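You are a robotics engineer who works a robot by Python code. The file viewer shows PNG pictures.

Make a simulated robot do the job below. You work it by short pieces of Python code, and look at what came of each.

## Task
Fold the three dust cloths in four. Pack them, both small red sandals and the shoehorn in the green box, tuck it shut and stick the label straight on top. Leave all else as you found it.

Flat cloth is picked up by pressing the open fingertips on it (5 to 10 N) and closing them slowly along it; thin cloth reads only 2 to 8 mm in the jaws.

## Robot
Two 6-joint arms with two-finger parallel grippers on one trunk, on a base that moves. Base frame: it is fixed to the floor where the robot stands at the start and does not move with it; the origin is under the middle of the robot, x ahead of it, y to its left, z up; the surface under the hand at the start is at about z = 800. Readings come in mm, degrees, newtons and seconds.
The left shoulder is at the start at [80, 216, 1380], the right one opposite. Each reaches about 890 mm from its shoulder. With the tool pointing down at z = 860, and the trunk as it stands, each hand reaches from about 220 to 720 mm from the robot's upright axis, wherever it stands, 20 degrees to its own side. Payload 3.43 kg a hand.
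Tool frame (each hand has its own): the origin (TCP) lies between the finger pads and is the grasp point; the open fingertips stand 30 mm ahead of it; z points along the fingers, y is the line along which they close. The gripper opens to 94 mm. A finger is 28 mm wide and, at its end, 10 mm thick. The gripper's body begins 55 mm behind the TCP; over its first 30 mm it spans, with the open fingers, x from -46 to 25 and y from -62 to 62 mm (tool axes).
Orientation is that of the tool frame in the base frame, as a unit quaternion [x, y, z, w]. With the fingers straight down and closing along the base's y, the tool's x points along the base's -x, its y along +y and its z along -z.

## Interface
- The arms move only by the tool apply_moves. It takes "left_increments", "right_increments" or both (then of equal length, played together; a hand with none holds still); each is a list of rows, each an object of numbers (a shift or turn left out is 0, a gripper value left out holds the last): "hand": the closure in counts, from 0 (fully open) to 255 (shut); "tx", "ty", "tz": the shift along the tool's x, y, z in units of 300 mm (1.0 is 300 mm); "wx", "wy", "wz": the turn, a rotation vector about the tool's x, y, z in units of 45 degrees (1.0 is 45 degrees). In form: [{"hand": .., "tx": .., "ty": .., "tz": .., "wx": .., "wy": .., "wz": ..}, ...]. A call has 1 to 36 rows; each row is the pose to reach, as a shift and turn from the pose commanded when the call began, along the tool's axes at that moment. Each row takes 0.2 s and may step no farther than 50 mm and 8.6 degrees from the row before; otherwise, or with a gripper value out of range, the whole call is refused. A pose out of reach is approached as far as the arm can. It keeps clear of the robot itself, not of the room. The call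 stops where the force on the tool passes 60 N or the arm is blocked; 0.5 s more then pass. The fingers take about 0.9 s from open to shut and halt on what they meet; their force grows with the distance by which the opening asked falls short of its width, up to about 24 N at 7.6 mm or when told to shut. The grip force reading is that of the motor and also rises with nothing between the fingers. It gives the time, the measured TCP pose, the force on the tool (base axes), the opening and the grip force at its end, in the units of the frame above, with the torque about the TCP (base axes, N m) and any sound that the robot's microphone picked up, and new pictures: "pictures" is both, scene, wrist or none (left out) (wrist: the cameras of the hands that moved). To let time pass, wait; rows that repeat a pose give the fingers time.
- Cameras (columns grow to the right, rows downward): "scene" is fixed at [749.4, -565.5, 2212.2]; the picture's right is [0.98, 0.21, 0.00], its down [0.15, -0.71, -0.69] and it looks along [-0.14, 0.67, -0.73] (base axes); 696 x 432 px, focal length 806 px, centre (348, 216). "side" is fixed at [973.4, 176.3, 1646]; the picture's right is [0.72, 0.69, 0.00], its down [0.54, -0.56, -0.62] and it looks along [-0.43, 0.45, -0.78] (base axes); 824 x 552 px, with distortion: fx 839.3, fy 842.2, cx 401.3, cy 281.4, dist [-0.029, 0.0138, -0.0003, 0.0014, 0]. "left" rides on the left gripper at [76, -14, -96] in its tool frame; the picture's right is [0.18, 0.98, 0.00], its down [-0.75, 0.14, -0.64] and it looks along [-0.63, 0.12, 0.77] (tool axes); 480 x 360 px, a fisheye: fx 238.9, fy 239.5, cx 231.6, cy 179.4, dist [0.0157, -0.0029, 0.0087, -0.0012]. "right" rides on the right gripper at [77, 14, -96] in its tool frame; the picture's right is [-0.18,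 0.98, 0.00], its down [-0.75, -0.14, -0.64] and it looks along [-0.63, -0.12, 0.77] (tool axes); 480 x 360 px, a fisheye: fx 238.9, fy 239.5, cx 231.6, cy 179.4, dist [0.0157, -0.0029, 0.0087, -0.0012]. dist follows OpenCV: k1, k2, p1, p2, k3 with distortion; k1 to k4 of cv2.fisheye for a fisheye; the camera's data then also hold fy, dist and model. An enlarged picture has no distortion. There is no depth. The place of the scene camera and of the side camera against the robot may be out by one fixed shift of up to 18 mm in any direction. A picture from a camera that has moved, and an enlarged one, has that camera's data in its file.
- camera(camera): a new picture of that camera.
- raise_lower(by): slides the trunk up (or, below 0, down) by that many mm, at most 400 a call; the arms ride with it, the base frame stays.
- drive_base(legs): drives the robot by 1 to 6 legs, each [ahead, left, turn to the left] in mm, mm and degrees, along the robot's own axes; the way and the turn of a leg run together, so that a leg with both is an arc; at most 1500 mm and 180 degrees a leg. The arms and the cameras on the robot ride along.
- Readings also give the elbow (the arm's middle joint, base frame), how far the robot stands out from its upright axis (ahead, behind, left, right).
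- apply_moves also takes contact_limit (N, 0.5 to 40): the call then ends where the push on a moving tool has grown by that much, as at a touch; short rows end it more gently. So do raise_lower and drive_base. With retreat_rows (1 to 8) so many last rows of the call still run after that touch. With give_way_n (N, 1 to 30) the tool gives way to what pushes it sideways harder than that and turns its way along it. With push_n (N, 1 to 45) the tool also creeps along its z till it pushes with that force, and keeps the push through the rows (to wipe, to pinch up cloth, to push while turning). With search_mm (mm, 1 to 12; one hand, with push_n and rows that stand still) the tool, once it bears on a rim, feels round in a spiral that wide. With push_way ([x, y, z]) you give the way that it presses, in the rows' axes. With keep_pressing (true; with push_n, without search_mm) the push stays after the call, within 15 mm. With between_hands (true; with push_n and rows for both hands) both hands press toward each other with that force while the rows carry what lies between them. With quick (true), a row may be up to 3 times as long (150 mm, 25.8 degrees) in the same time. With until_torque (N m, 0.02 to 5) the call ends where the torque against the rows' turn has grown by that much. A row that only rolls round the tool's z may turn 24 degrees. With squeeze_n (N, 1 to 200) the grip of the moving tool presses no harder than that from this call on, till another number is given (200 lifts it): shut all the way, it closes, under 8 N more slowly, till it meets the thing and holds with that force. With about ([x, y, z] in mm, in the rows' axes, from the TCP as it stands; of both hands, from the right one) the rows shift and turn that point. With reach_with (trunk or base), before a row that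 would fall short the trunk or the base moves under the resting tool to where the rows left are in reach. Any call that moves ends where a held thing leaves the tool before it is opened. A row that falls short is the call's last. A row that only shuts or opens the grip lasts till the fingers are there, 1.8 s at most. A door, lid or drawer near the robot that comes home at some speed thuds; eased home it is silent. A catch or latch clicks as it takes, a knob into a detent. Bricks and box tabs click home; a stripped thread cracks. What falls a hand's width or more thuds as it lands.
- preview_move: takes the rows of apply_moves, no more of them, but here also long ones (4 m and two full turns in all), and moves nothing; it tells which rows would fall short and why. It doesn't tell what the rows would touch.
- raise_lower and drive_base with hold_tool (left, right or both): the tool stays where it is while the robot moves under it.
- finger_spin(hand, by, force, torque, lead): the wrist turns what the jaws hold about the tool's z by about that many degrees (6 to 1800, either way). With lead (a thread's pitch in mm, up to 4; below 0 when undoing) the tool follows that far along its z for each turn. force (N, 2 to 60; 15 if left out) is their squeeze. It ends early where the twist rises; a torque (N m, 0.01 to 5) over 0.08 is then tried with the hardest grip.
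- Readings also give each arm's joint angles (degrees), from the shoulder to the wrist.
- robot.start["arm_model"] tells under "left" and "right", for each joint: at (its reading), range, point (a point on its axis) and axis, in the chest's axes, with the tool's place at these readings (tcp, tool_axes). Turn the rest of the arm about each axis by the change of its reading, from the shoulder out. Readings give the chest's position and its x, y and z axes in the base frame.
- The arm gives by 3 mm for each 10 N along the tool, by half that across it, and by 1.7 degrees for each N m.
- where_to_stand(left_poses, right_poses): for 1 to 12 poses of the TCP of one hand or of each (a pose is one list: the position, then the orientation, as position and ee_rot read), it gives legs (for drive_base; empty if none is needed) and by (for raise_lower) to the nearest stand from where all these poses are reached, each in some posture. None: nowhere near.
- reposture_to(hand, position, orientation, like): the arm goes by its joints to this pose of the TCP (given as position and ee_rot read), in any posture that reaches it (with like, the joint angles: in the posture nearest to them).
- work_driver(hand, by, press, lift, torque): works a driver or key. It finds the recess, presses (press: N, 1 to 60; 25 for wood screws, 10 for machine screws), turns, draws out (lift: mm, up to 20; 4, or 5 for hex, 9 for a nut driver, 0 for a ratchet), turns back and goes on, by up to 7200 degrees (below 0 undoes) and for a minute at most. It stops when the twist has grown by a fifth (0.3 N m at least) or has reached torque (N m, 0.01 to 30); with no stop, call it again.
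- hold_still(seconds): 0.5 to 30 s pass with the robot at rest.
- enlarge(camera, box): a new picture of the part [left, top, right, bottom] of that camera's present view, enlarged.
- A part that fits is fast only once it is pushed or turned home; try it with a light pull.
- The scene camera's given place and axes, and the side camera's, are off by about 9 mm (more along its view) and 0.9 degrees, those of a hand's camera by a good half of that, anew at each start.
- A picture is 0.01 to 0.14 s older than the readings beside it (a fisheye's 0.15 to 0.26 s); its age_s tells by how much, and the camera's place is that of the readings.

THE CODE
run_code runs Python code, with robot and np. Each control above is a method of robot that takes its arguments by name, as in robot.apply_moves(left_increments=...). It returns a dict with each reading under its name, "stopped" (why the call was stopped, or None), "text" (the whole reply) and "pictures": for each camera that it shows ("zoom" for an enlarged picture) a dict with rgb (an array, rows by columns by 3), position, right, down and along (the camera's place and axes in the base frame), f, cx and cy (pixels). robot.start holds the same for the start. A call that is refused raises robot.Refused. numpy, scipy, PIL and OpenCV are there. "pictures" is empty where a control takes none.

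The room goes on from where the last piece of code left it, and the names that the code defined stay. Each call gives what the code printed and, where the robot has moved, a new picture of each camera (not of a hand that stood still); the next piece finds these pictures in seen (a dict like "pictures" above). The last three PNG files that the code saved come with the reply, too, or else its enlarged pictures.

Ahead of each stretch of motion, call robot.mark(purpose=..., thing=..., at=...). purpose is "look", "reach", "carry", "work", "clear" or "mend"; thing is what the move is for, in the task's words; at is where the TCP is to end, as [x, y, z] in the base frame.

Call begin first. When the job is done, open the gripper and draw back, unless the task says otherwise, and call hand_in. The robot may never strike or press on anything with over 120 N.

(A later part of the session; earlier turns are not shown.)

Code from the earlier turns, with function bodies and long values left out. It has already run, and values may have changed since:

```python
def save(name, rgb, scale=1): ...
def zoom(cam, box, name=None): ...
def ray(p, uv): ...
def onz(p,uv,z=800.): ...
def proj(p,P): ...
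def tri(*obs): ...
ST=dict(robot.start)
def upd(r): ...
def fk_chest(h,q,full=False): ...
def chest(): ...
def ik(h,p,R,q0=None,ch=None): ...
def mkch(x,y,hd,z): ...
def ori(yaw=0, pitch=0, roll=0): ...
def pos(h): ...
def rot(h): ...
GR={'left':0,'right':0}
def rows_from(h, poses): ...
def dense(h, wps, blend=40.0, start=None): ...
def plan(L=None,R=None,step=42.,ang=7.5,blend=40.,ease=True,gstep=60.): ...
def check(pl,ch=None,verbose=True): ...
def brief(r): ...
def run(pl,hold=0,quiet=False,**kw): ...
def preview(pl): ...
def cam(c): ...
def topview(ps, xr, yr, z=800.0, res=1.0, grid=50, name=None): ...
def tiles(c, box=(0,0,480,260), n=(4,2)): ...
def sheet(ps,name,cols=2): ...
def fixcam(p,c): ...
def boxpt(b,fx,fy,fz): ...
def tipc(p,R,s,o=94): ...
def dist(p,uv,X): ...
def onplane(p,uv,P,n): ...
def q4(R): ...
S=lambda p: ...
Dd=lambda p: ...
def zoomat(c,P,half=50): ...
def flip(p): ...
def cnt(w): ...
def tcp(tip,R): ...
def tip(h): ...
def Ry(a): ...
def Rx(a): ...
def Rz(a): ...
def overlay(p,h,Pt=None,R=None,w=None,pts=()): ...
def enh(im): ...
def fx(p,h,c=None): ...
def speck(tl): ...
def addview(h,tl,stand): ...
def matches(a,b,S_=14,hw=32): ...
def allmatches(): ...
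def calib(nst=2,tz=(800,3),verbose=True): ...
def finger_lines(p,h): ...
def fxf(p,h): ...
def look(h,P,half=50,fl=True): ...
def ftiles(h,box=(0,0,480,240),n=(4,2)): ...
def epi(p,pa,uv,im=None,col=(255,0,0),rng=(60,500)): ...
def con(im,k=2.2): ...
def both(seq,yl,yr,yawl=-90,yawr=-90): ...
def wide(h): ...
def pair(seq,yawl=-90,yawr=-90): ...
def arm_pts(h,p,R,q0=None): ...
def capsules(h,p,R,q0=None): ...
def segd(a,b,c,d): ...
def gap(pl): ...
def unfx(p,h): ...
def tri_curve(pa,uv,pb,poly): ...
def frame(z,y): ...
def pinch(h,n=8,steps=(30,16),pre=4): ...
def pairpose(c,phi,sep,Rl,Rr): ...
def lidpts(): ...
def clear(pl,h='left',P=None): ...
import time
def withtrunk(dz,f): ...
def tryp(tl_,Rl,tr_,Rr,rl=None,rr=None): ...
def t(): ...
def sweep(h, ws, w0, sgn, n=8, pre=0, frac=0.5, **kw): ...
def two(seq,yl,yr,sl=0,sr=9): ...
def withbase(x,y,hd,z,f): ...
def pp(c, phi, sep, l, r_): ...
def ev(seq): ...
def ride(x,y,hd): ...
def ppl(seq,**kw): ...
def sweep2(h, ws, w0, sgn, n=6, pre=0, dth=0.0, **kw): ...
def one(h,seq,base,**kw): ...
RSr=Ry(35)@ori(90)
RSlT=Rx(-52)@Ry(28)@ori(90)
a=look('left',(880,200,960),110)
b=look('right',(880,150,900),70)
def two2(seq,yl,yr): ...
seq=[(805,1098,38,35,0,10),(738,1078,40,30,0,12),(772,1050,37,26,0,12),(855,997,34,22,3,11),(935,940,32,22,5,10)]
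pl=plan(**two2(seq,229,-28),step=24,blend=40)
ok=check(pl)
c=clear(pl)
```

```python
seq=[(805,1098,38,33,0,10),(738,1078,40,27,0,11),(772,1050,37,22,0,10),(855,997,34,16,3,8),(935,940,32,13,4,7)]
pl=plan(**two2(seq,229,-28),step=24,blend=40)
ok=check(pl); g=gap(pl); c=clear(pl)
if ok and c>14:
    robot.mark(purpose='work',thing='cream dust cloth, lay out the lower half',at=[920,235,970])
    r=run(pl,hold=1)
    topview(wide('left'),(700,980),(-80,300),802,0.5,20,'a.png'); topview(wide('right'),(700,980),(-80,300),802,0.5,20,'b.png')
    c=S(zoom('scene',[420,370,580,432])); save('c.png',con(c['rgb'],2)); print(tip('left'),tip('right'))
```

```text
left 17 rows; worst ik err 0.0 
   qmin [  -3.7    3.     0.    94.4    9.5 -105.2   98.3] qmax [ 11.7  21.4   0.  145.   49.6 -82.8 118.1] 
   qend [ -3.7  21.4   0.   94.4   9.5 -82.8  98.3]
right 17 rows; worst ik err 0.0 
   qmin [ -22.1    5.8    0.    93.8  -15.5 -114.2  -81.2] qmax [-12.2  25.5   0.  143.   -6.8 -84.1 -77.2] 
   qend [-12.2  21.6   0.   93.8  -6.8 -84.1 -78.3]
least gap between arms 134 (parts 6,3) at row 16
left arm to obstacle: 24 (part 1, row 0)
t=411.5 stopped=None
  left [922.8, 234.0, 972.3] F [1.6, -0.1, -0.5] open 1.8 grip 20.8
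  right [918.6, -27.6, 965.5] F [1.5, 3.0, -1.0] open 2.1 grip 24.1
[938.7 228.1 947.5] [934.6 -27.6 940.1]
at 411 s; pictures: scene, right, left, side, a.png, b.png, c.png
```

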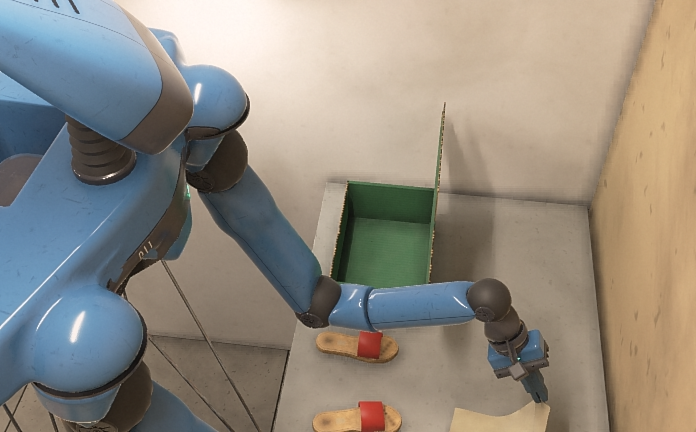

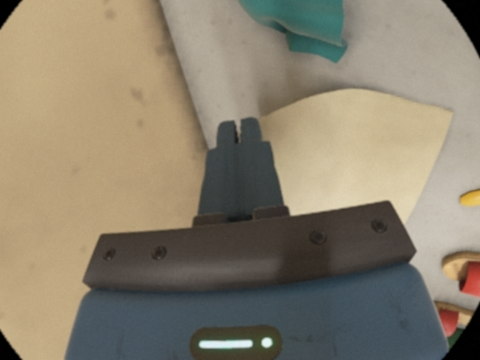

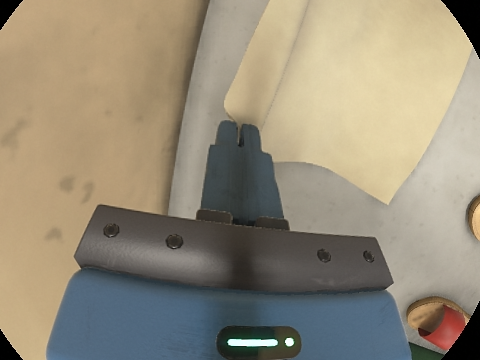

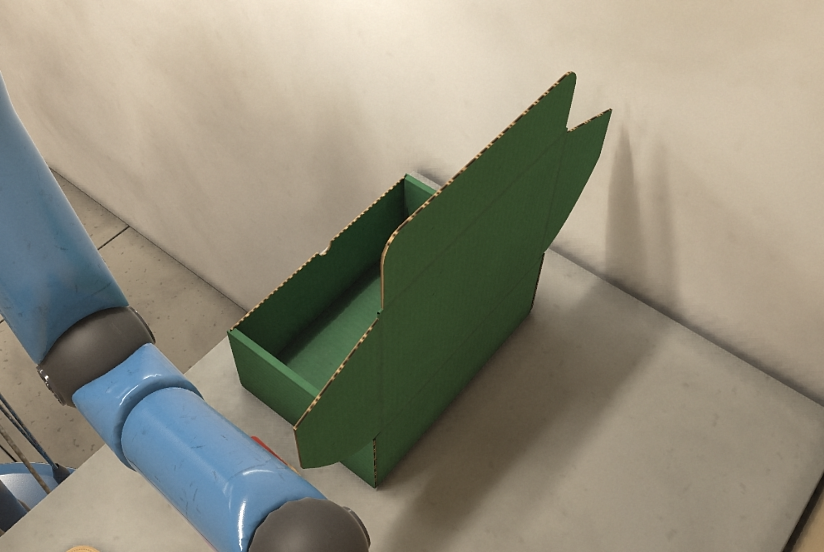

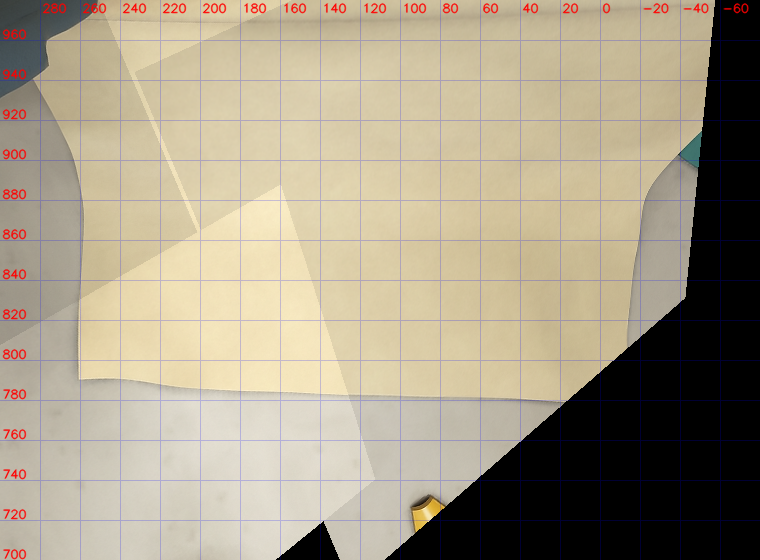

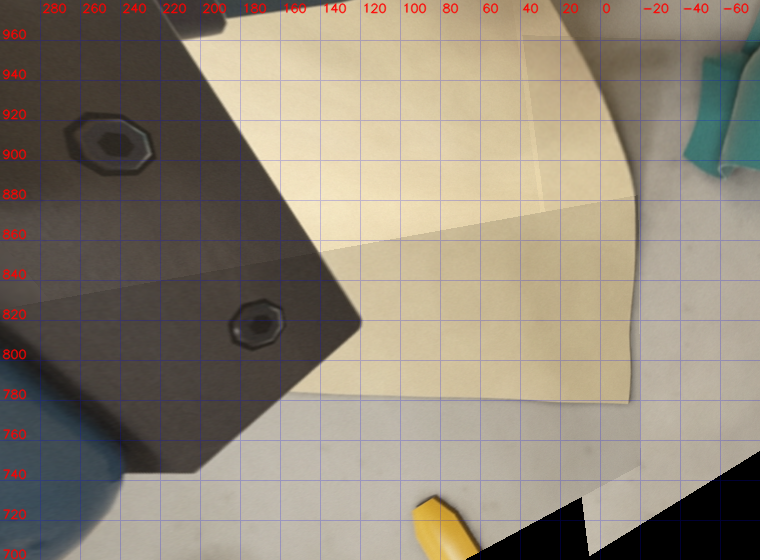

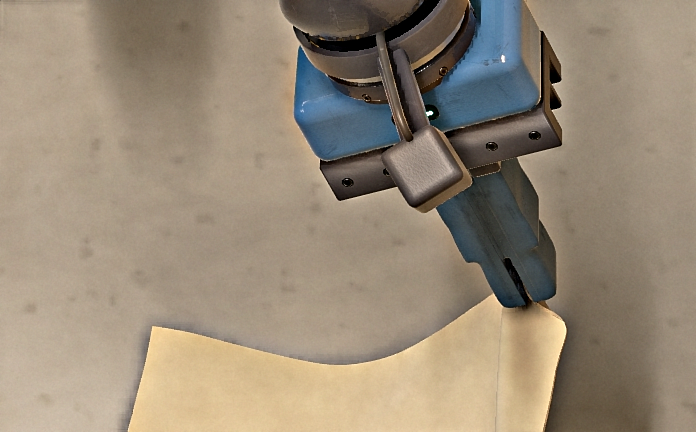

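```python
def pair2(seq):
    L=[];R=[]
    for tl_,tr_,pt,ti in seq:
        Rl=Rx(-ti)@Ry(pt)@ori(90); Rr=Ry(pt)@ori(90)
        L.append((tcp(tl_,Rl),Rl)); R.append((tcp(tr_,Rr),Rr))
    return dict(L=L,R=R)
pl=plan(**pair2([((932,236,895),(924,-20,892),30,10),((874,243,848),(862,-13,845),25,8),((812,247,817),(797,-9,814),20,7)]),step=24,blend=40)
ok=check(pl); g=gap(pl); c=clear(pl)
if ok and c>12:
    robot.mark(purpose='work',thing='cream dust cloth, first fold',at=[800,250,845])
    r=run(pl,hold=1)
    topview(wide('left'),(720,960),(100,300),803,0.4,20,'a.png'); topview(wide('right'),(720,960),(-60,140),803,0.4,20,'b.png')
    c=S(zoom('scene',[430,380,530,432])); save('c.png',con(c['rgb'],2)); print(tip('left'),tip('right'))
```

```text
left 10 rows; worst ik err 0.0 
   qmin [ -4.3   5.    0.   90.2   5.4 -82.2  95.1] qmax [ -3.7  21.    0.   97.7   9.3 -78.2  98.1] 
   qend [ -4.3   5.    0.   97.7   5.4 -82.2  95.1]
right 10 rows; worst ik err 0.0 
   qmin [-18.    4.9   0.   90.3  -7.1 -83.5 -78.1] qmax [-12.4  21.    0.   97.6  -6.4 -79.7 -71.6] 
   qend [-18.    4.9   0.   97.6  -6.4 -83.5 -71.6]
least gap between arms 118 (parts 6,5) at row 9
left arm to obstacle: 19 (part 1, row 3)
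t=413.8 stopped=None
  left [801.1, 251.5, 844.1] F [1.1, -3.3, 1.0] open 1.8 grip 20.5
  right [786.7, -8.2, 842.0] F [2.8, 2.9, 2.2] open 2.1 grip 24.1
[811.5 248.1 816.2] [797.   -8.1 813.8]
at 414 s; pictures: scene, right, left, side, a.png, b.png, c.png
```

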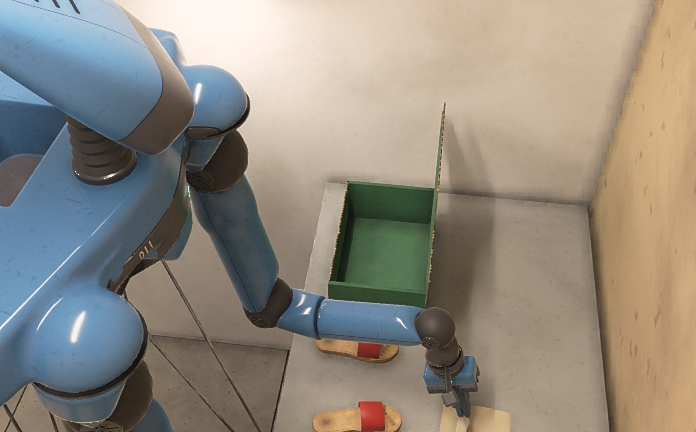

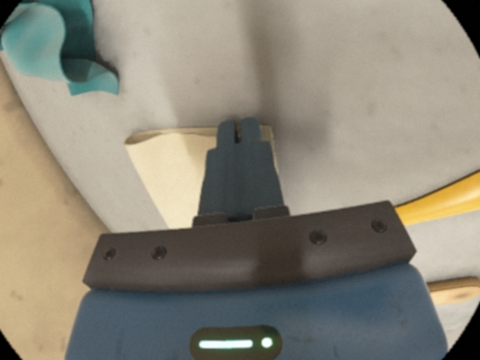

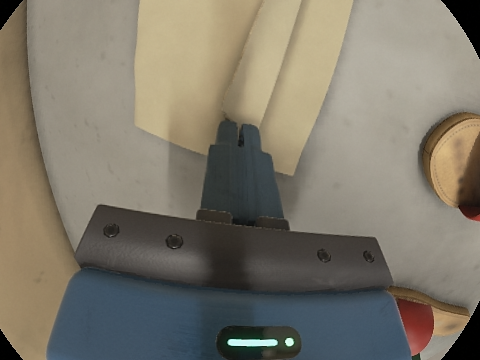

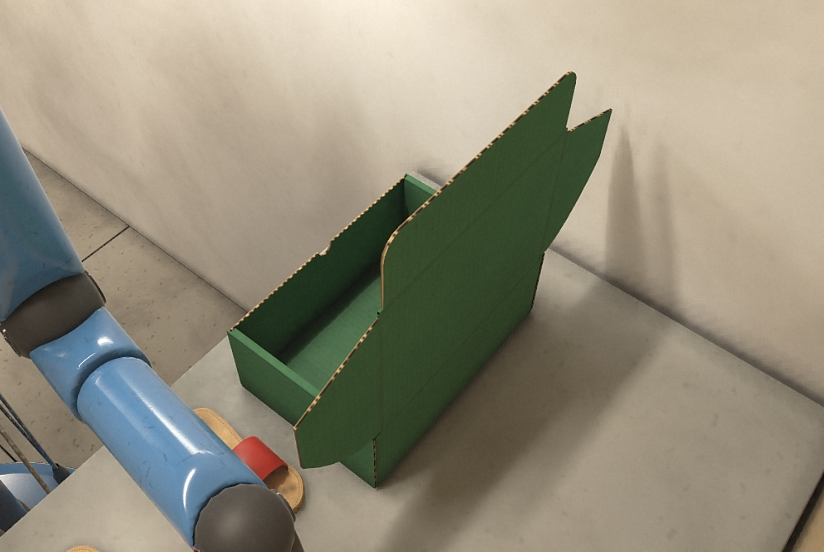

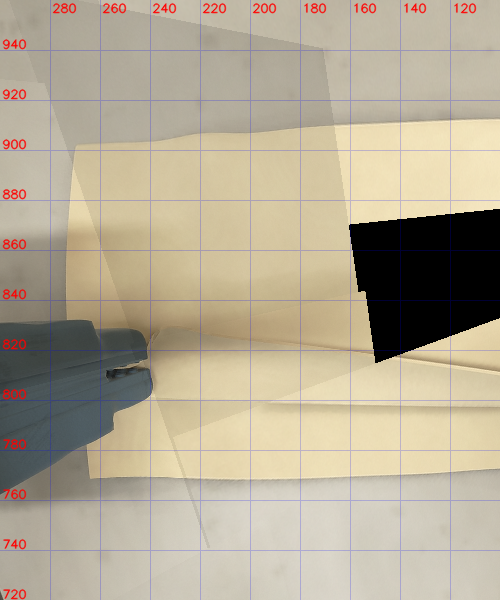

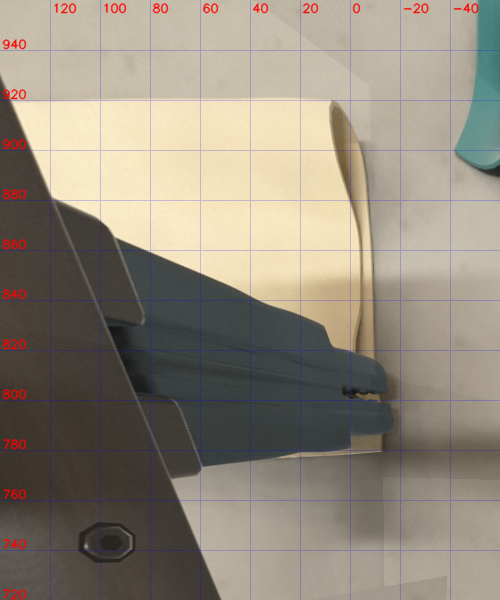

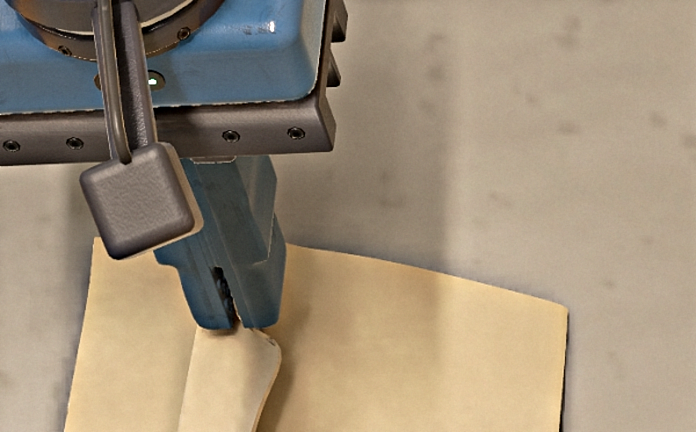

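```python
robot.mark(purpose='clear',thing='cream dust cloth',at=list(pos('left')+[-3,-6,45]))
pL=pos('left')+[-3,-6,-3]; pR=pos('right')+[-2,-1,-4]; RL_,RR_=rot('left'),rot('right')
pl={'left':[(pL,RL_,255)]+[(pL,RL_,cnt(34))]*3+[(pL+[0,0,dz],RL_,cnt(34)) for dz in (12,32,55)],
    'right':[(pR,RR_,255)]+[(pR,RR_,cnt(18))]*3+[(pR+[0,0,dz],RR_,cnt(18)) for dz in (12,32,55)]}
c=clear(pl)
if c>10:
    r=run(pl,hold=1)
    topview(wide('left'),(720,960),(100,300),803,0.4,20,'a.png'); topview(wide('right'),(720,960),(-60,140),803,0.4,20,'b.png')
    c=S(zoom('scene',[430,390,530,432])); save('c.png',con(c['rgb'],2)); print(tip('left'),tip('right'))
```

```text
left arm to obstacle: 26 (part 1, row 0)
t=416.3 stopped=None
  left [798.8, 246.0, 896.4] F [1.6, 1.5, -0.8] open 33.9 grip 0.1
  right [785.2, -10.1, 893.0] F [0.9, -1.2, 0.5] open 18.0 grip 0.1
[809.1 242.6 868.4] [795.5 -10.  864.8]
at 416 s; pictures: scene, right, left, side, a.png, b.png, c.png
```

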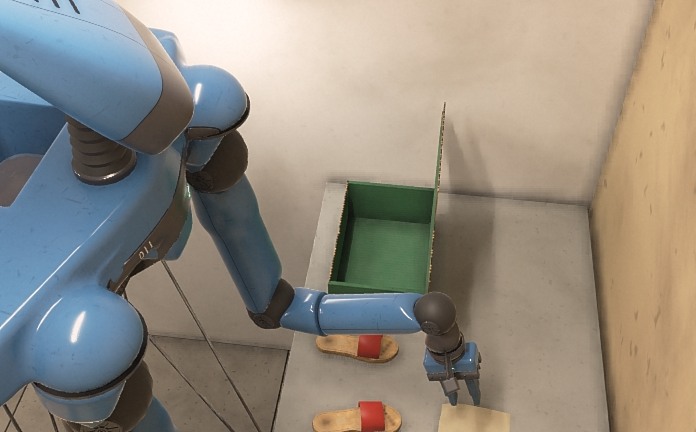

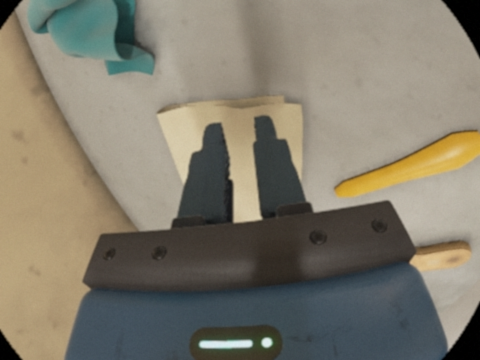

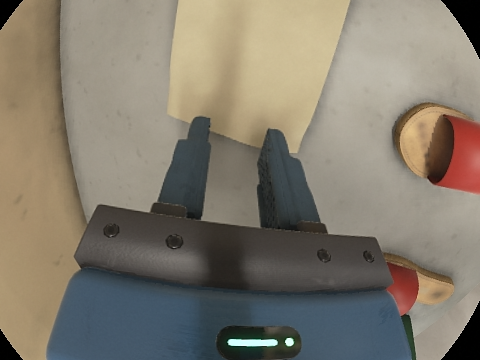

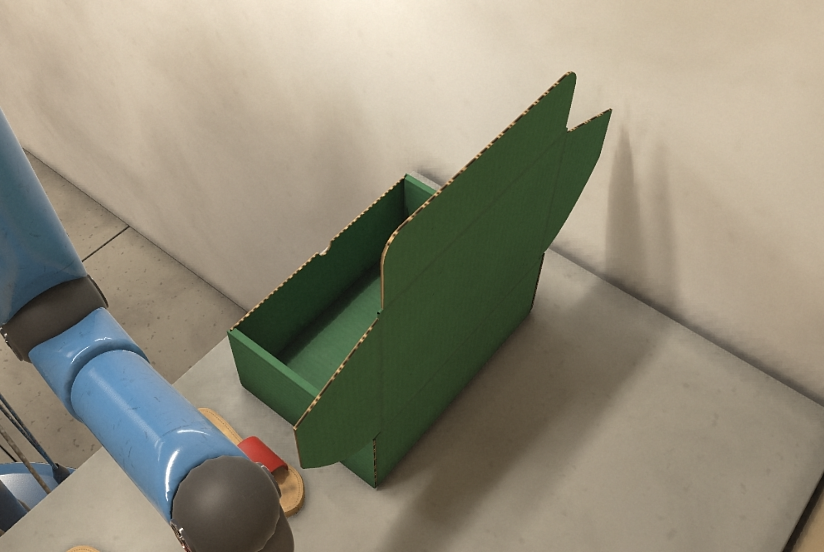

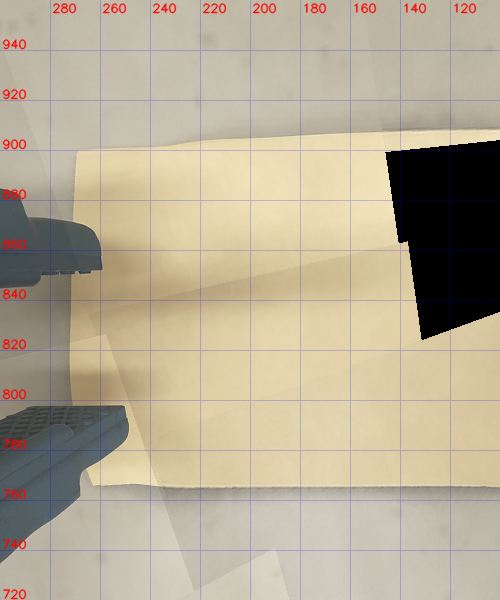

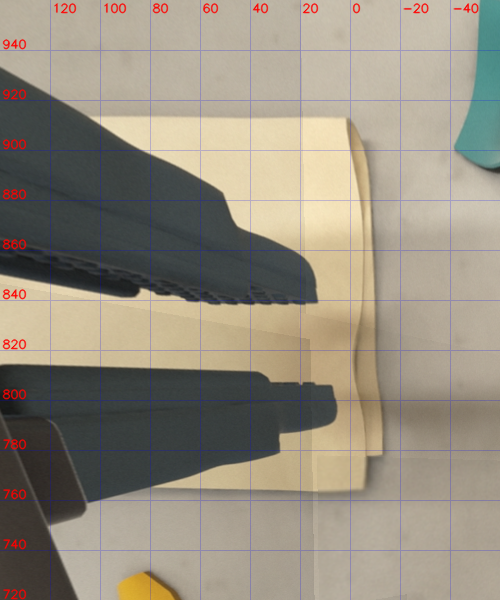

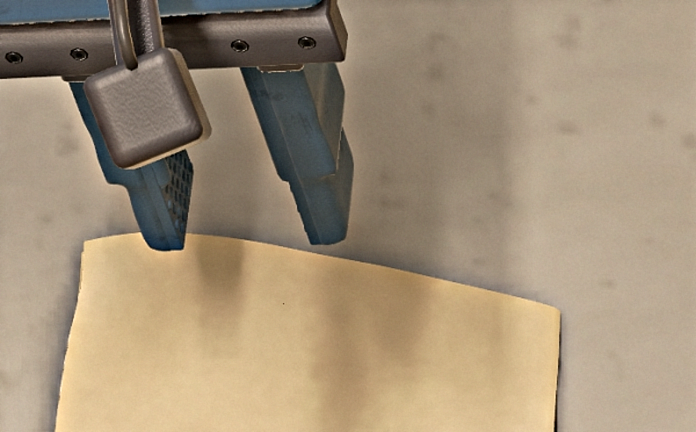

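```python
def t():
    print(' sweep'); tryp((791,10,802),Rx(2)@ori(0),(905,-105,890),Ry(10)@ori(178))
    ev([((845,30,808),0,109,(-24,12),(0,0)),((842,70,868),0,108,(-22,13),(0,0)),((838,126,895),0,108,(-18,15),(0,0)),((836,185,868),0,108,(-14,16),(-3,2)),((834,224,815),0,108,(-10,16),(-5,3))])
for b in [(285,130,6,1360),(290,125,4,1340),(280,140,3,1350)]:
    print('base',b); withbase(*b,t)
```

```text
base (285, 130, 6, 1360)
 sweep
  L [-44.  39.   0.  46.  -2. -86.  38.] 0  R [  12.   22.    0.   90.    2. -102.  172.] 30 | least gap between arms 23 (parts 1,3) at row 0
left arm to obstacle: 171 (part 0, row 0)
  L [-36.  17.   0.  79.  15. -73.  31.] 0  R [  -6.   28.    0.   66.   -0.  -94. -168.] 0 | least gap between arms 26 (parts 5,5) at row 0
left arm to obstacle: 127 (part 1, row 0)
  L [-33.  14.   0.  93.  13. -86.  31.] 0  R [ -10.   30.    0.   74.   -0. -104. -164.] 0 | least gap between arms 13 (parts 3,1) at row 0
left arm to obstacle: 109 (part 1, row 0)
  L [-28.  11.   0. 103.  10. -94.  27.] 0  R [ -16.   33.    0.   73.   -0. -106. -158.] 0 | least gap between arms 10 (parts 3,1) at row 0
left arm to obstacle: 85 (part 1, row 0)
  L [-23.   7.   0. 104.   8. -92.  20.] 0  R [ -23.   37.    0.   62.   -4.  -98. -152.] 0 | least gap between arms 16 (parts 2,1) at row 0
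left arm to obstacle: 50 (part 1, row 0)
  L [-19.   5.   0.  98.   6. -85.  15.] 0  R [ -27.   43.    0.   42.   -6.  -84. -146.] 0 | least gap between arms 10 (parts 1,1) at row 0
left arm to obstacle: 29 (part 1, row 0)
base (290, 125, 4, 1340)
 sweep
  L [-42.  35.   0.  57.  -2. -93.  38.] 0  R [   9.   23.    0.   92.    2. -105.  172.] 35 | least gap between arms 23 (parts 1,3) at row 0
left arm to obstacle: 169 (part 0, row 0)
  L [-34.  15.   0.  86.  14. -78.  32.] 0  R [  -9.   29.    0.   68.   -0.  -97. -167.] 0 | least gap between arms 24 (parts 3,1) at row 0
left arm to obstacle: 127 (part 1, row 0)
  L [-31.  13.   0.  99.  13. -90.  32.] 0  R [ -13.   31.    0.   75.   -0. -106. -163.] 0 | least gap between arms 9 (parts 3,1) at row 0
left arm to obstacle: 109 (part 1, row 0)
  L [-26.  10.   0. 108.  10. -98.  28.] 0  R [ -19.   35.    0.   74.   -0. -109. -157.] 0 | least gap between arms 6 (parts 3,1) at row 0
left arm to obstacle: 85 (part 1, row 0)
  L [-20.   6.   0. 109.   8. -96.  21.] 0  R [ -26.   38.    0.   63.   -4. -101. -151.] 0 | least gap between arms 15 (parts 2,1) at row 0
left arm to obstacle: 50 (part 1, row 0)
  L [-17.   3.   0. 104.   6. -89.  15.] 0  R [ -30.   43.    0.   44.   -6.  -87. -146.] 0 | least gap between arms 10 (parts 1,1) at row 0
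left arm to obstacle: 30 (part 1, row 0)
base (280, 140, 3, 1350)
 sweep
  L [-42.  38.   0.  49.  -2. -89.  39.] 0  R [   9.   25.    0.   87.    2. -102.  172.] 28 | least gap between arms 23 (parts 1,3) at row 0
left arm to obstacle: 165 (part 0, row 0)
  L [-34.  17.   0.  81.  14. -75.  33.] 0  R [  -8.   31.    0.   63.   -0.  -94. -169.] 0 | least gap between arms 25 (parts 2,1) at row 0
left arm to obstacle: 124 (part 1, row 0)
  L [-31.  14.   0.  95.  13. -88.  32.] 0  R [ -12.   33.    0.   71.   -0. -104. -165.] 0 | least gap between arms 12 (parts 3,1) at row 0
left arm to obstacle: 107 (part 1, row 0)
  L [-27.  11.   0. 105.  10. -95.  29.] 0  R [ -18.   36.    0.   70.   -0. -106. -159.] 0 | least gap between arms 9 (parts 3,1) at row 0
left arm to obstacle: 83 (part 1, row 0)
  L [-21.   7.   0. 106.   8. -94.  22.] 0  R [ -25.   39.    0.   59.   -4.  -98. -153.] 0 | least gap between arms 13 (parts 2,1) at row 0
left arm to obstacle: 49 (part 1, row 0)
  L [-18.   4.   0. 101.   5. -87.  17.] 0  R [ -29.   45.    0.   38.   -6.  -84. -147.] 0 | least gap between arms 9 (parts 1,1) at row 0
left arm to obstacle: 29 (part 1, row 0)
at 416 s; pictures: none, as the robot has not moved
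```

```python
RL2=Rx(2)@ori(0); RW=Ry(10)@ori(162)
robot.mark(purpose='reach',thing='cream dust cloth, right end for the second fold',at=list(tcp((791,10,803),RL2)))
Rm=Ry(10)@ori(45); Rn=Ry(15)@ori(126)
pl=plan(L=[(tcp((800,135,875),Rm),Rm,cnt(38)),(tcp((791,10,835),RL2),RL2,cnt(42))],
        R=[(tcp((860,-90,900),Rn),Rn,cnt(30)),(tcp((905,-125,900),RW),RW,cnt(40))],ang=8.2)
ok=check(pl); g=gap(pl); c=clear(pl)
if ok and g>8 and c>10:
    r=run(pl)
    r=upd(robot.drive_base(legs=[[18,46,5.4]],hold_tool='both')); brief(r); print(ST['robot x, y, heading'],tip('left'),tip('right'))
    a=look('left',(785,-5,803),35); save('a.png',con(a['rgb'],2))
    topview([look('left',(790,5,803),45)],(750,830),(-40,40),802,0.125,10,'b.png')
```

```text
left 13 rows; worst ik err 0.0 
   qmin [ -34.4    6.6    0.    67.1   -3.5 -102.3   33.5] qmax [ -6.5  30.3   0.  105.4   4.3 -92.3  93.9] 
   qend [-34.4  30.3   0.   67.1  -1.7 -98.5  33.5]
right 13 rows; worst ik err 0.0 
   qmin [ -16.6    6.7    0.    82.4   -5.4 -100.4 -161.1] qmax [ -0.2  27.8   0.  105.3  -0.1 -93.  -76.9] 
   qend [  -0.2   27.8    0.    82.4   -0.2 -100.2 -161.1]
least gap between arms 35 (parts 1,1) at row 12
left arm to obstacle: 35 (part 1, row 0)
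t=419.8 stopped=None
  left [790.7, 8.8, 864.8] F [-0.5, 2.0, -0.7] open 39.9 grip 0.1
  right [899.6, -125.0, 929.5] F [0.6, -0.7, -0.5] open 41.1 grip 0.1
t=421.6 stopped=None
  left [790.7, 6.7, 864.6] F [1.8, 1.0, -0.4] open 39.9 grip 0.0
  right [899.6, -127.1, 929.6] F [0.2, -1.0, 0.6] open 41.1 grip 0.1
[281.7, 125.7, 6.1] [790.6   7.8 834.6] [ 904.7 -127.1  900. ]
at 422 s; pictures: scene, right, left, side, a.png, b.png
```

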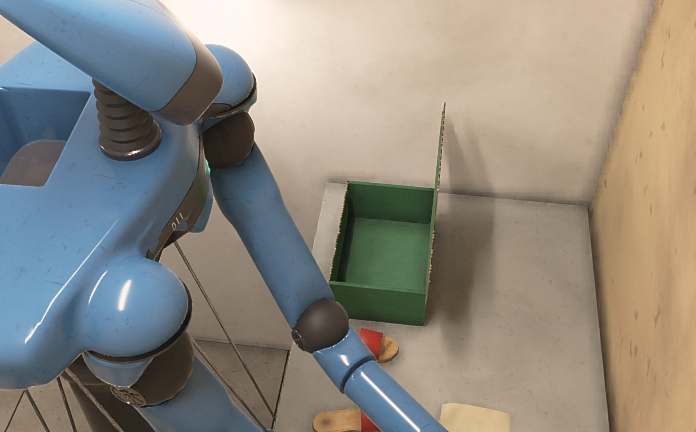

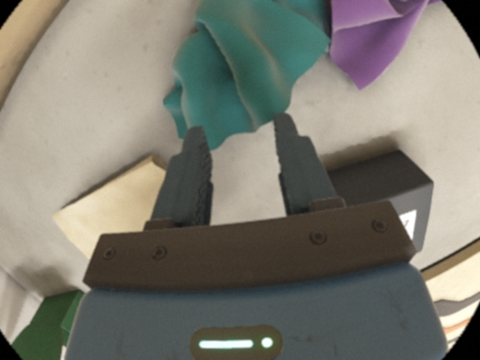

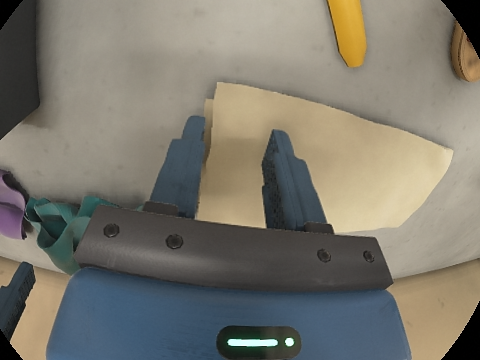

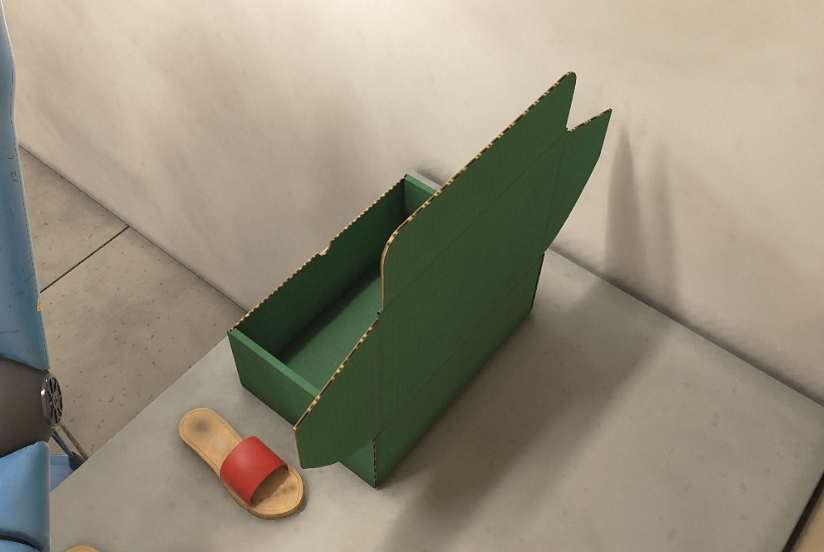

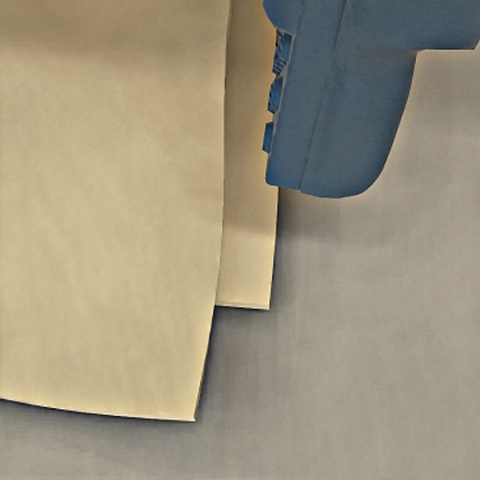

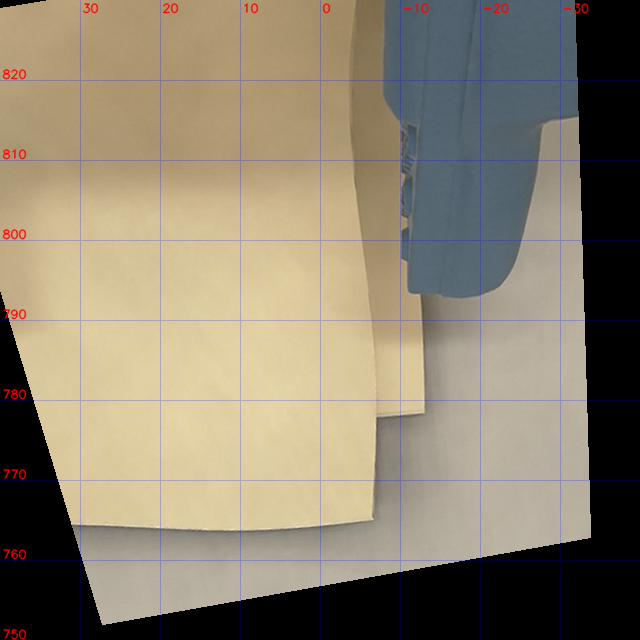

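```python
robot.mark(purpose='work',thing='cream dust cloth, pinch both layers at the corner',at=list(tcp((791,26,802),RL2)))
pl=plan(L=[(tcp((790.5,8.3,805),RL2),RL2)],step=16,ease=False); r=run(pl)
r=sweep('left',[37,33,29,25,21],41,+1,pre=5)
a=look('left',tip('left'),35); save('a.png',con(a['rgb'],2)); print(tip('left'))
```

```text
t=423.0 stopped=None
  left [791.0, 7.0, 834.9] F [0.5, 0.9, 1.1] open 39.9 grip 0.0
  right [899.9, -125.9, 929.8] F [0.3, -1.2, -0.8] open 41.1 grip 0.1
t=425.5 stopped=None
  left [791.5, 15.2, 832.4] F [1.0, -2.6, 8.2] open 20.4 grip 0.0
  right [899.2, -126.2, 930.2] F [0.0, -1.2, -0.7] open 41.1 grip 0.0
[791.7  16.3 802.4]
at 426 s; pictures: scene, left, side, a.png
```

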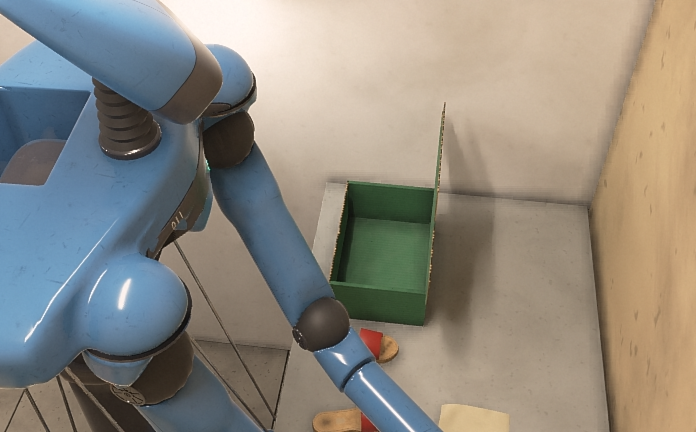

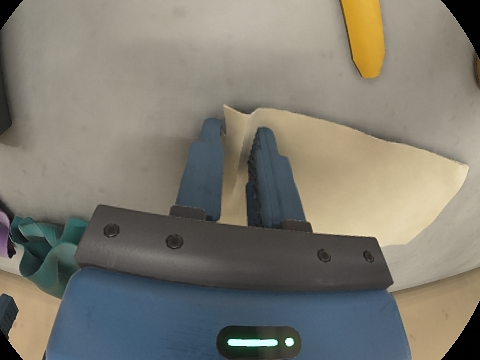

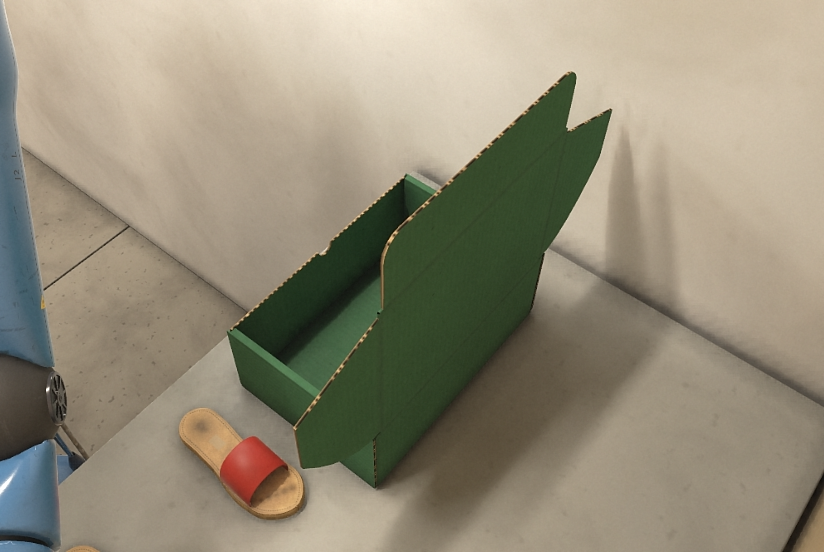

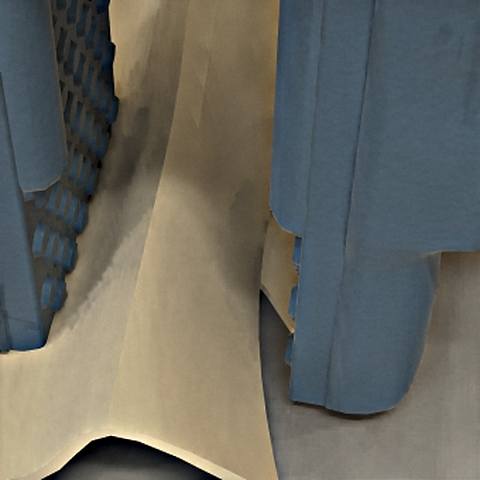

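```python
r=sweep('left',[17,13,9,5,0,0,0],21,+1,pre=0)
a=look('left',tip('left'),35); save('a.png',con(a['rgb'],2)); print(tip('left'))
```

```text
t=431.9 stopped=None
  left [791.3, 24.2, 832.6] F [2.2, -0.6, 7.9] open 6.9 grip 4.4
  right [899.3, -125.8, 930.3] F [0.3, -1.1, -1.5] open 41.1 grip 0.1
[791.4  25.3 802.6]
at 432 s; pictures: scene, left, side, a.png
```

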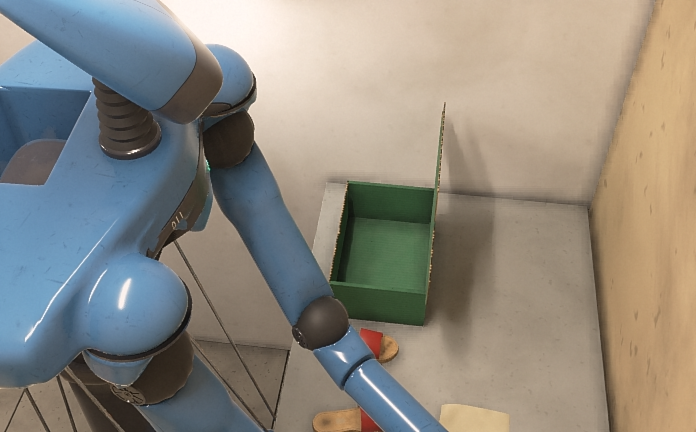

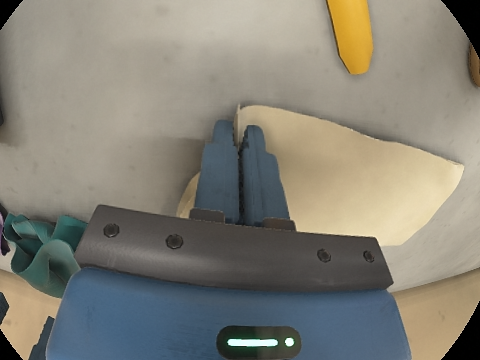

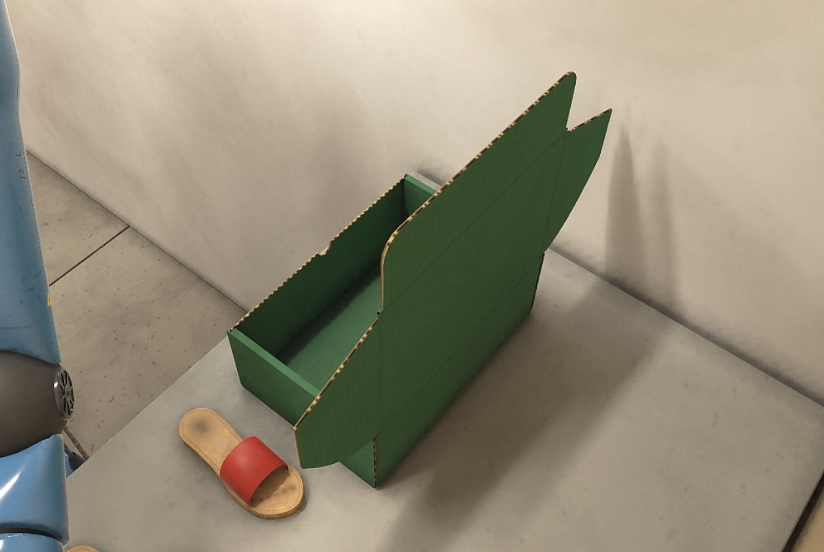

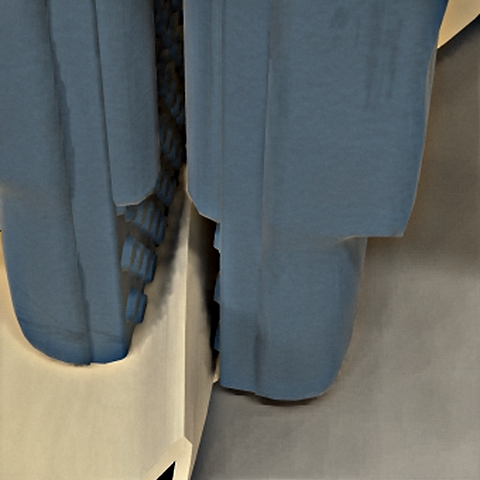

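```python
GR['left']=255
def ease(h,dzs=(1.5,2.5,3.2,3.2,3.2)):
    p0,R0=pos(h),rot(h); return run({h:[(p0+[0,0,dz],R0,None) for dz in dzs]})
r=ease('left')
a=look('left',tip('left'),35); save('a.png',con(a['rgb'],2)); print(tip('left'))
```

```text
t=433.0 stopped=None
  left [790.8, 24.8, 833.0] F [2.5, -0.2, 2.4] open 6.6 grip 3.8
  right [899.7, -125.9, 930.1] F [0.2, -1.2, -1.4] open 41.1 grip 0.1
[790.9  25.9 803. ]
at 433 s; pictures: scene, side, a.png
```

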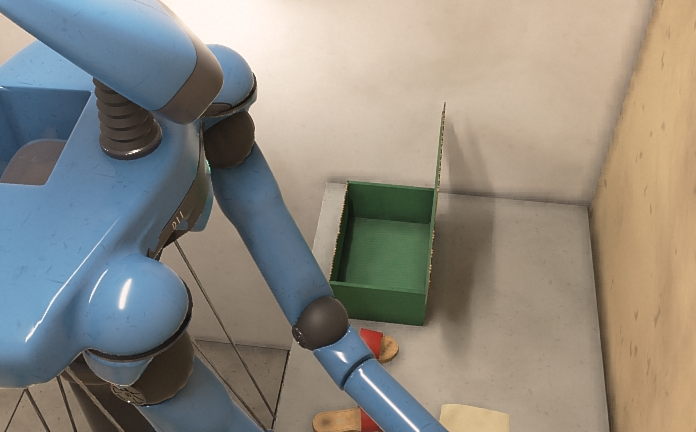

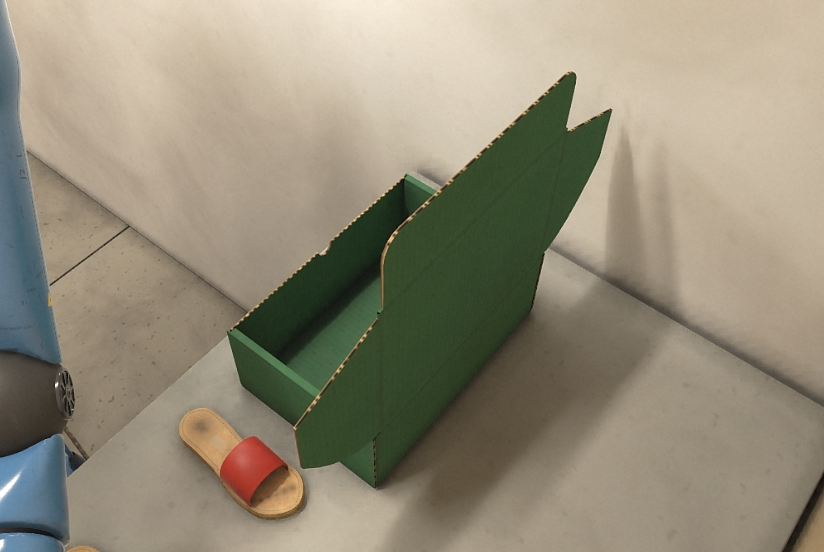

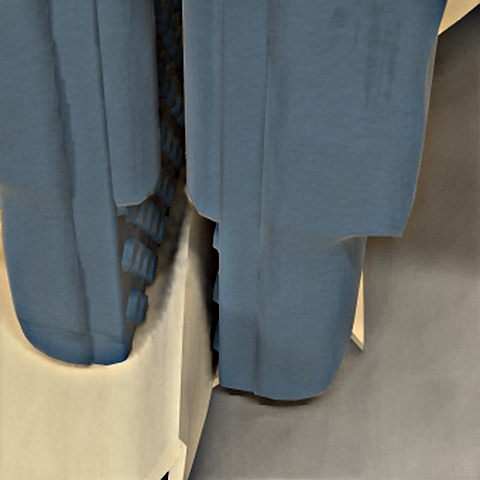

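```python
r=upd(robot.apply_moves(left_increments=[dict(tx=0.,hand=245)])); brief(r)
r=upd(robot.apply_moves(left_increments=[dict(tx=0.,hand=255)])); brief(r)
a=look('left',tip('left'),35); save('a.png',con(a['rgb'],2)); print(tip('left'))
```

```text
t=434.0 stopped=stopped in row 1 (left hand): the held thing left the tool; the commanded pose is now the measured one
  left [790.9, 25.3, 833.0] F [1.2, -0.8, 2.7] open 3.6 grip 2.1
  right [899.6, -126.0, 930.0] F [0.3, -1.2, -1.4] open 41.1 grip 0.1
t=434.8 stopped=None
  left [791.0, 25.3, 833.3] F [1.3, -1.0, 0.6] open 2.7 grip 24.2
  right [899.7, -125.9, 930.0] F [0.3, -1.2, -1.5] open 41.1 grip 0.1
[791.1  26.4 803.3]
at 435 s; pictures: scene, left, side, a.png
```

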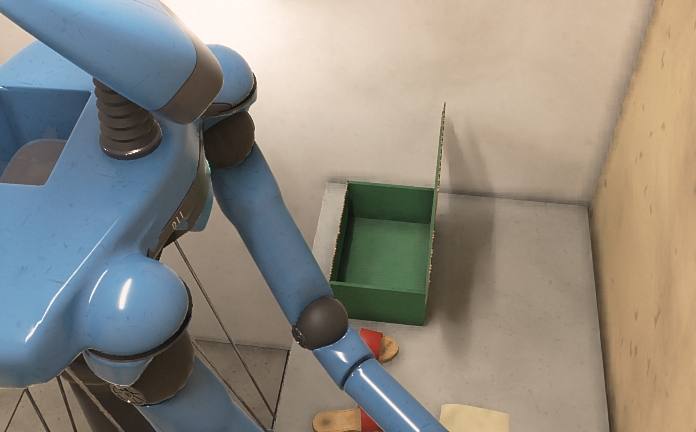

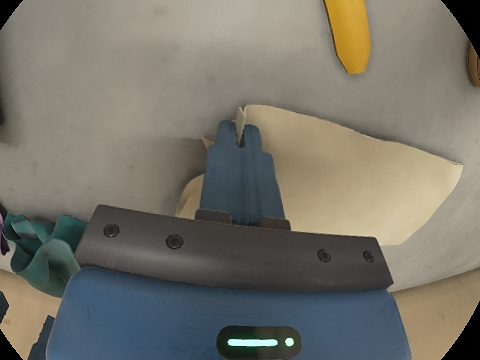

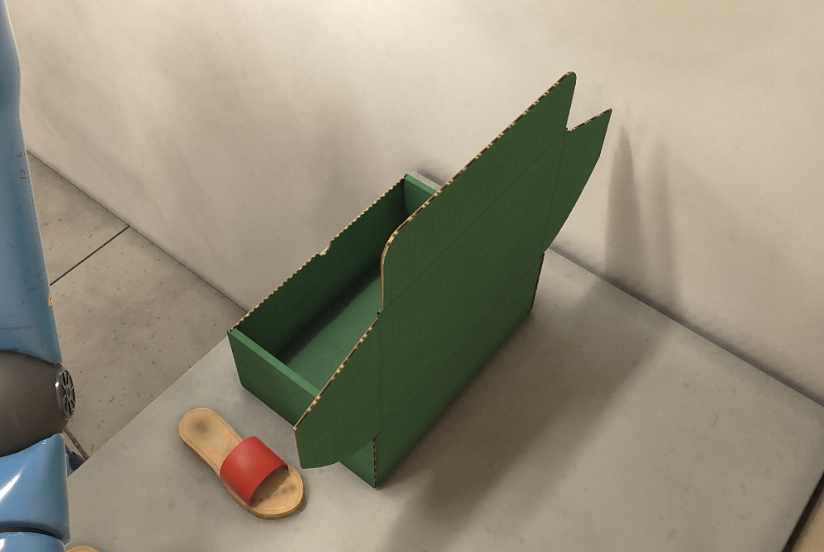

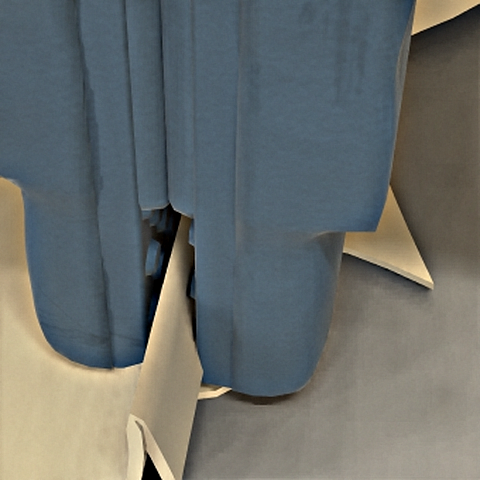

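```python
RLl=Rx(-24)@Ry(12)@ori(0)
robot.mark(purpose='work',thing='cream dust cloth, lean the left hand aside',at=list(tcp((791,29,817),RLl)))
Rm=Rx(-10)@Ry(5)@ori(0)
pl=plan(L=[(tcp((791,27,813),Rm),Rm),(tcp((791,29,818),RLl),RLl)],step=10,ang=6,blend=0)
check(pl); r=run(pl,hold=1)
a=look('left',tip('left'),45); b=look('right',tip('left'),60); sheet([con(a['rgb'],2),con(b['rgb'],2)],'a.png'); print(tip('left'))
```

```text
left 6 rows; worst ik err 0.0 
   qmin [-42.   17.1   0.   56.   -0.3 -88.3  31.2] qmax [-35.7  33.7   0.   80.2  14.6 -74.8  36.2] 
   qend [-35.7  17.1   0.   80.2  14.6 -74.8  31.2]
t=436.4 stopped=None
  left [784.6, 41.4, 844.6] F [0.0, -0.1, -0.6] open 2.7 grip 24.5
  right [899.9, -125.9, 929.9] F [1.3, -0.9, -0.2] open 41.1 grip 0.0
[791.   29.4 817.8]
at 436 s; pictures: scene, left, side, a.png
```

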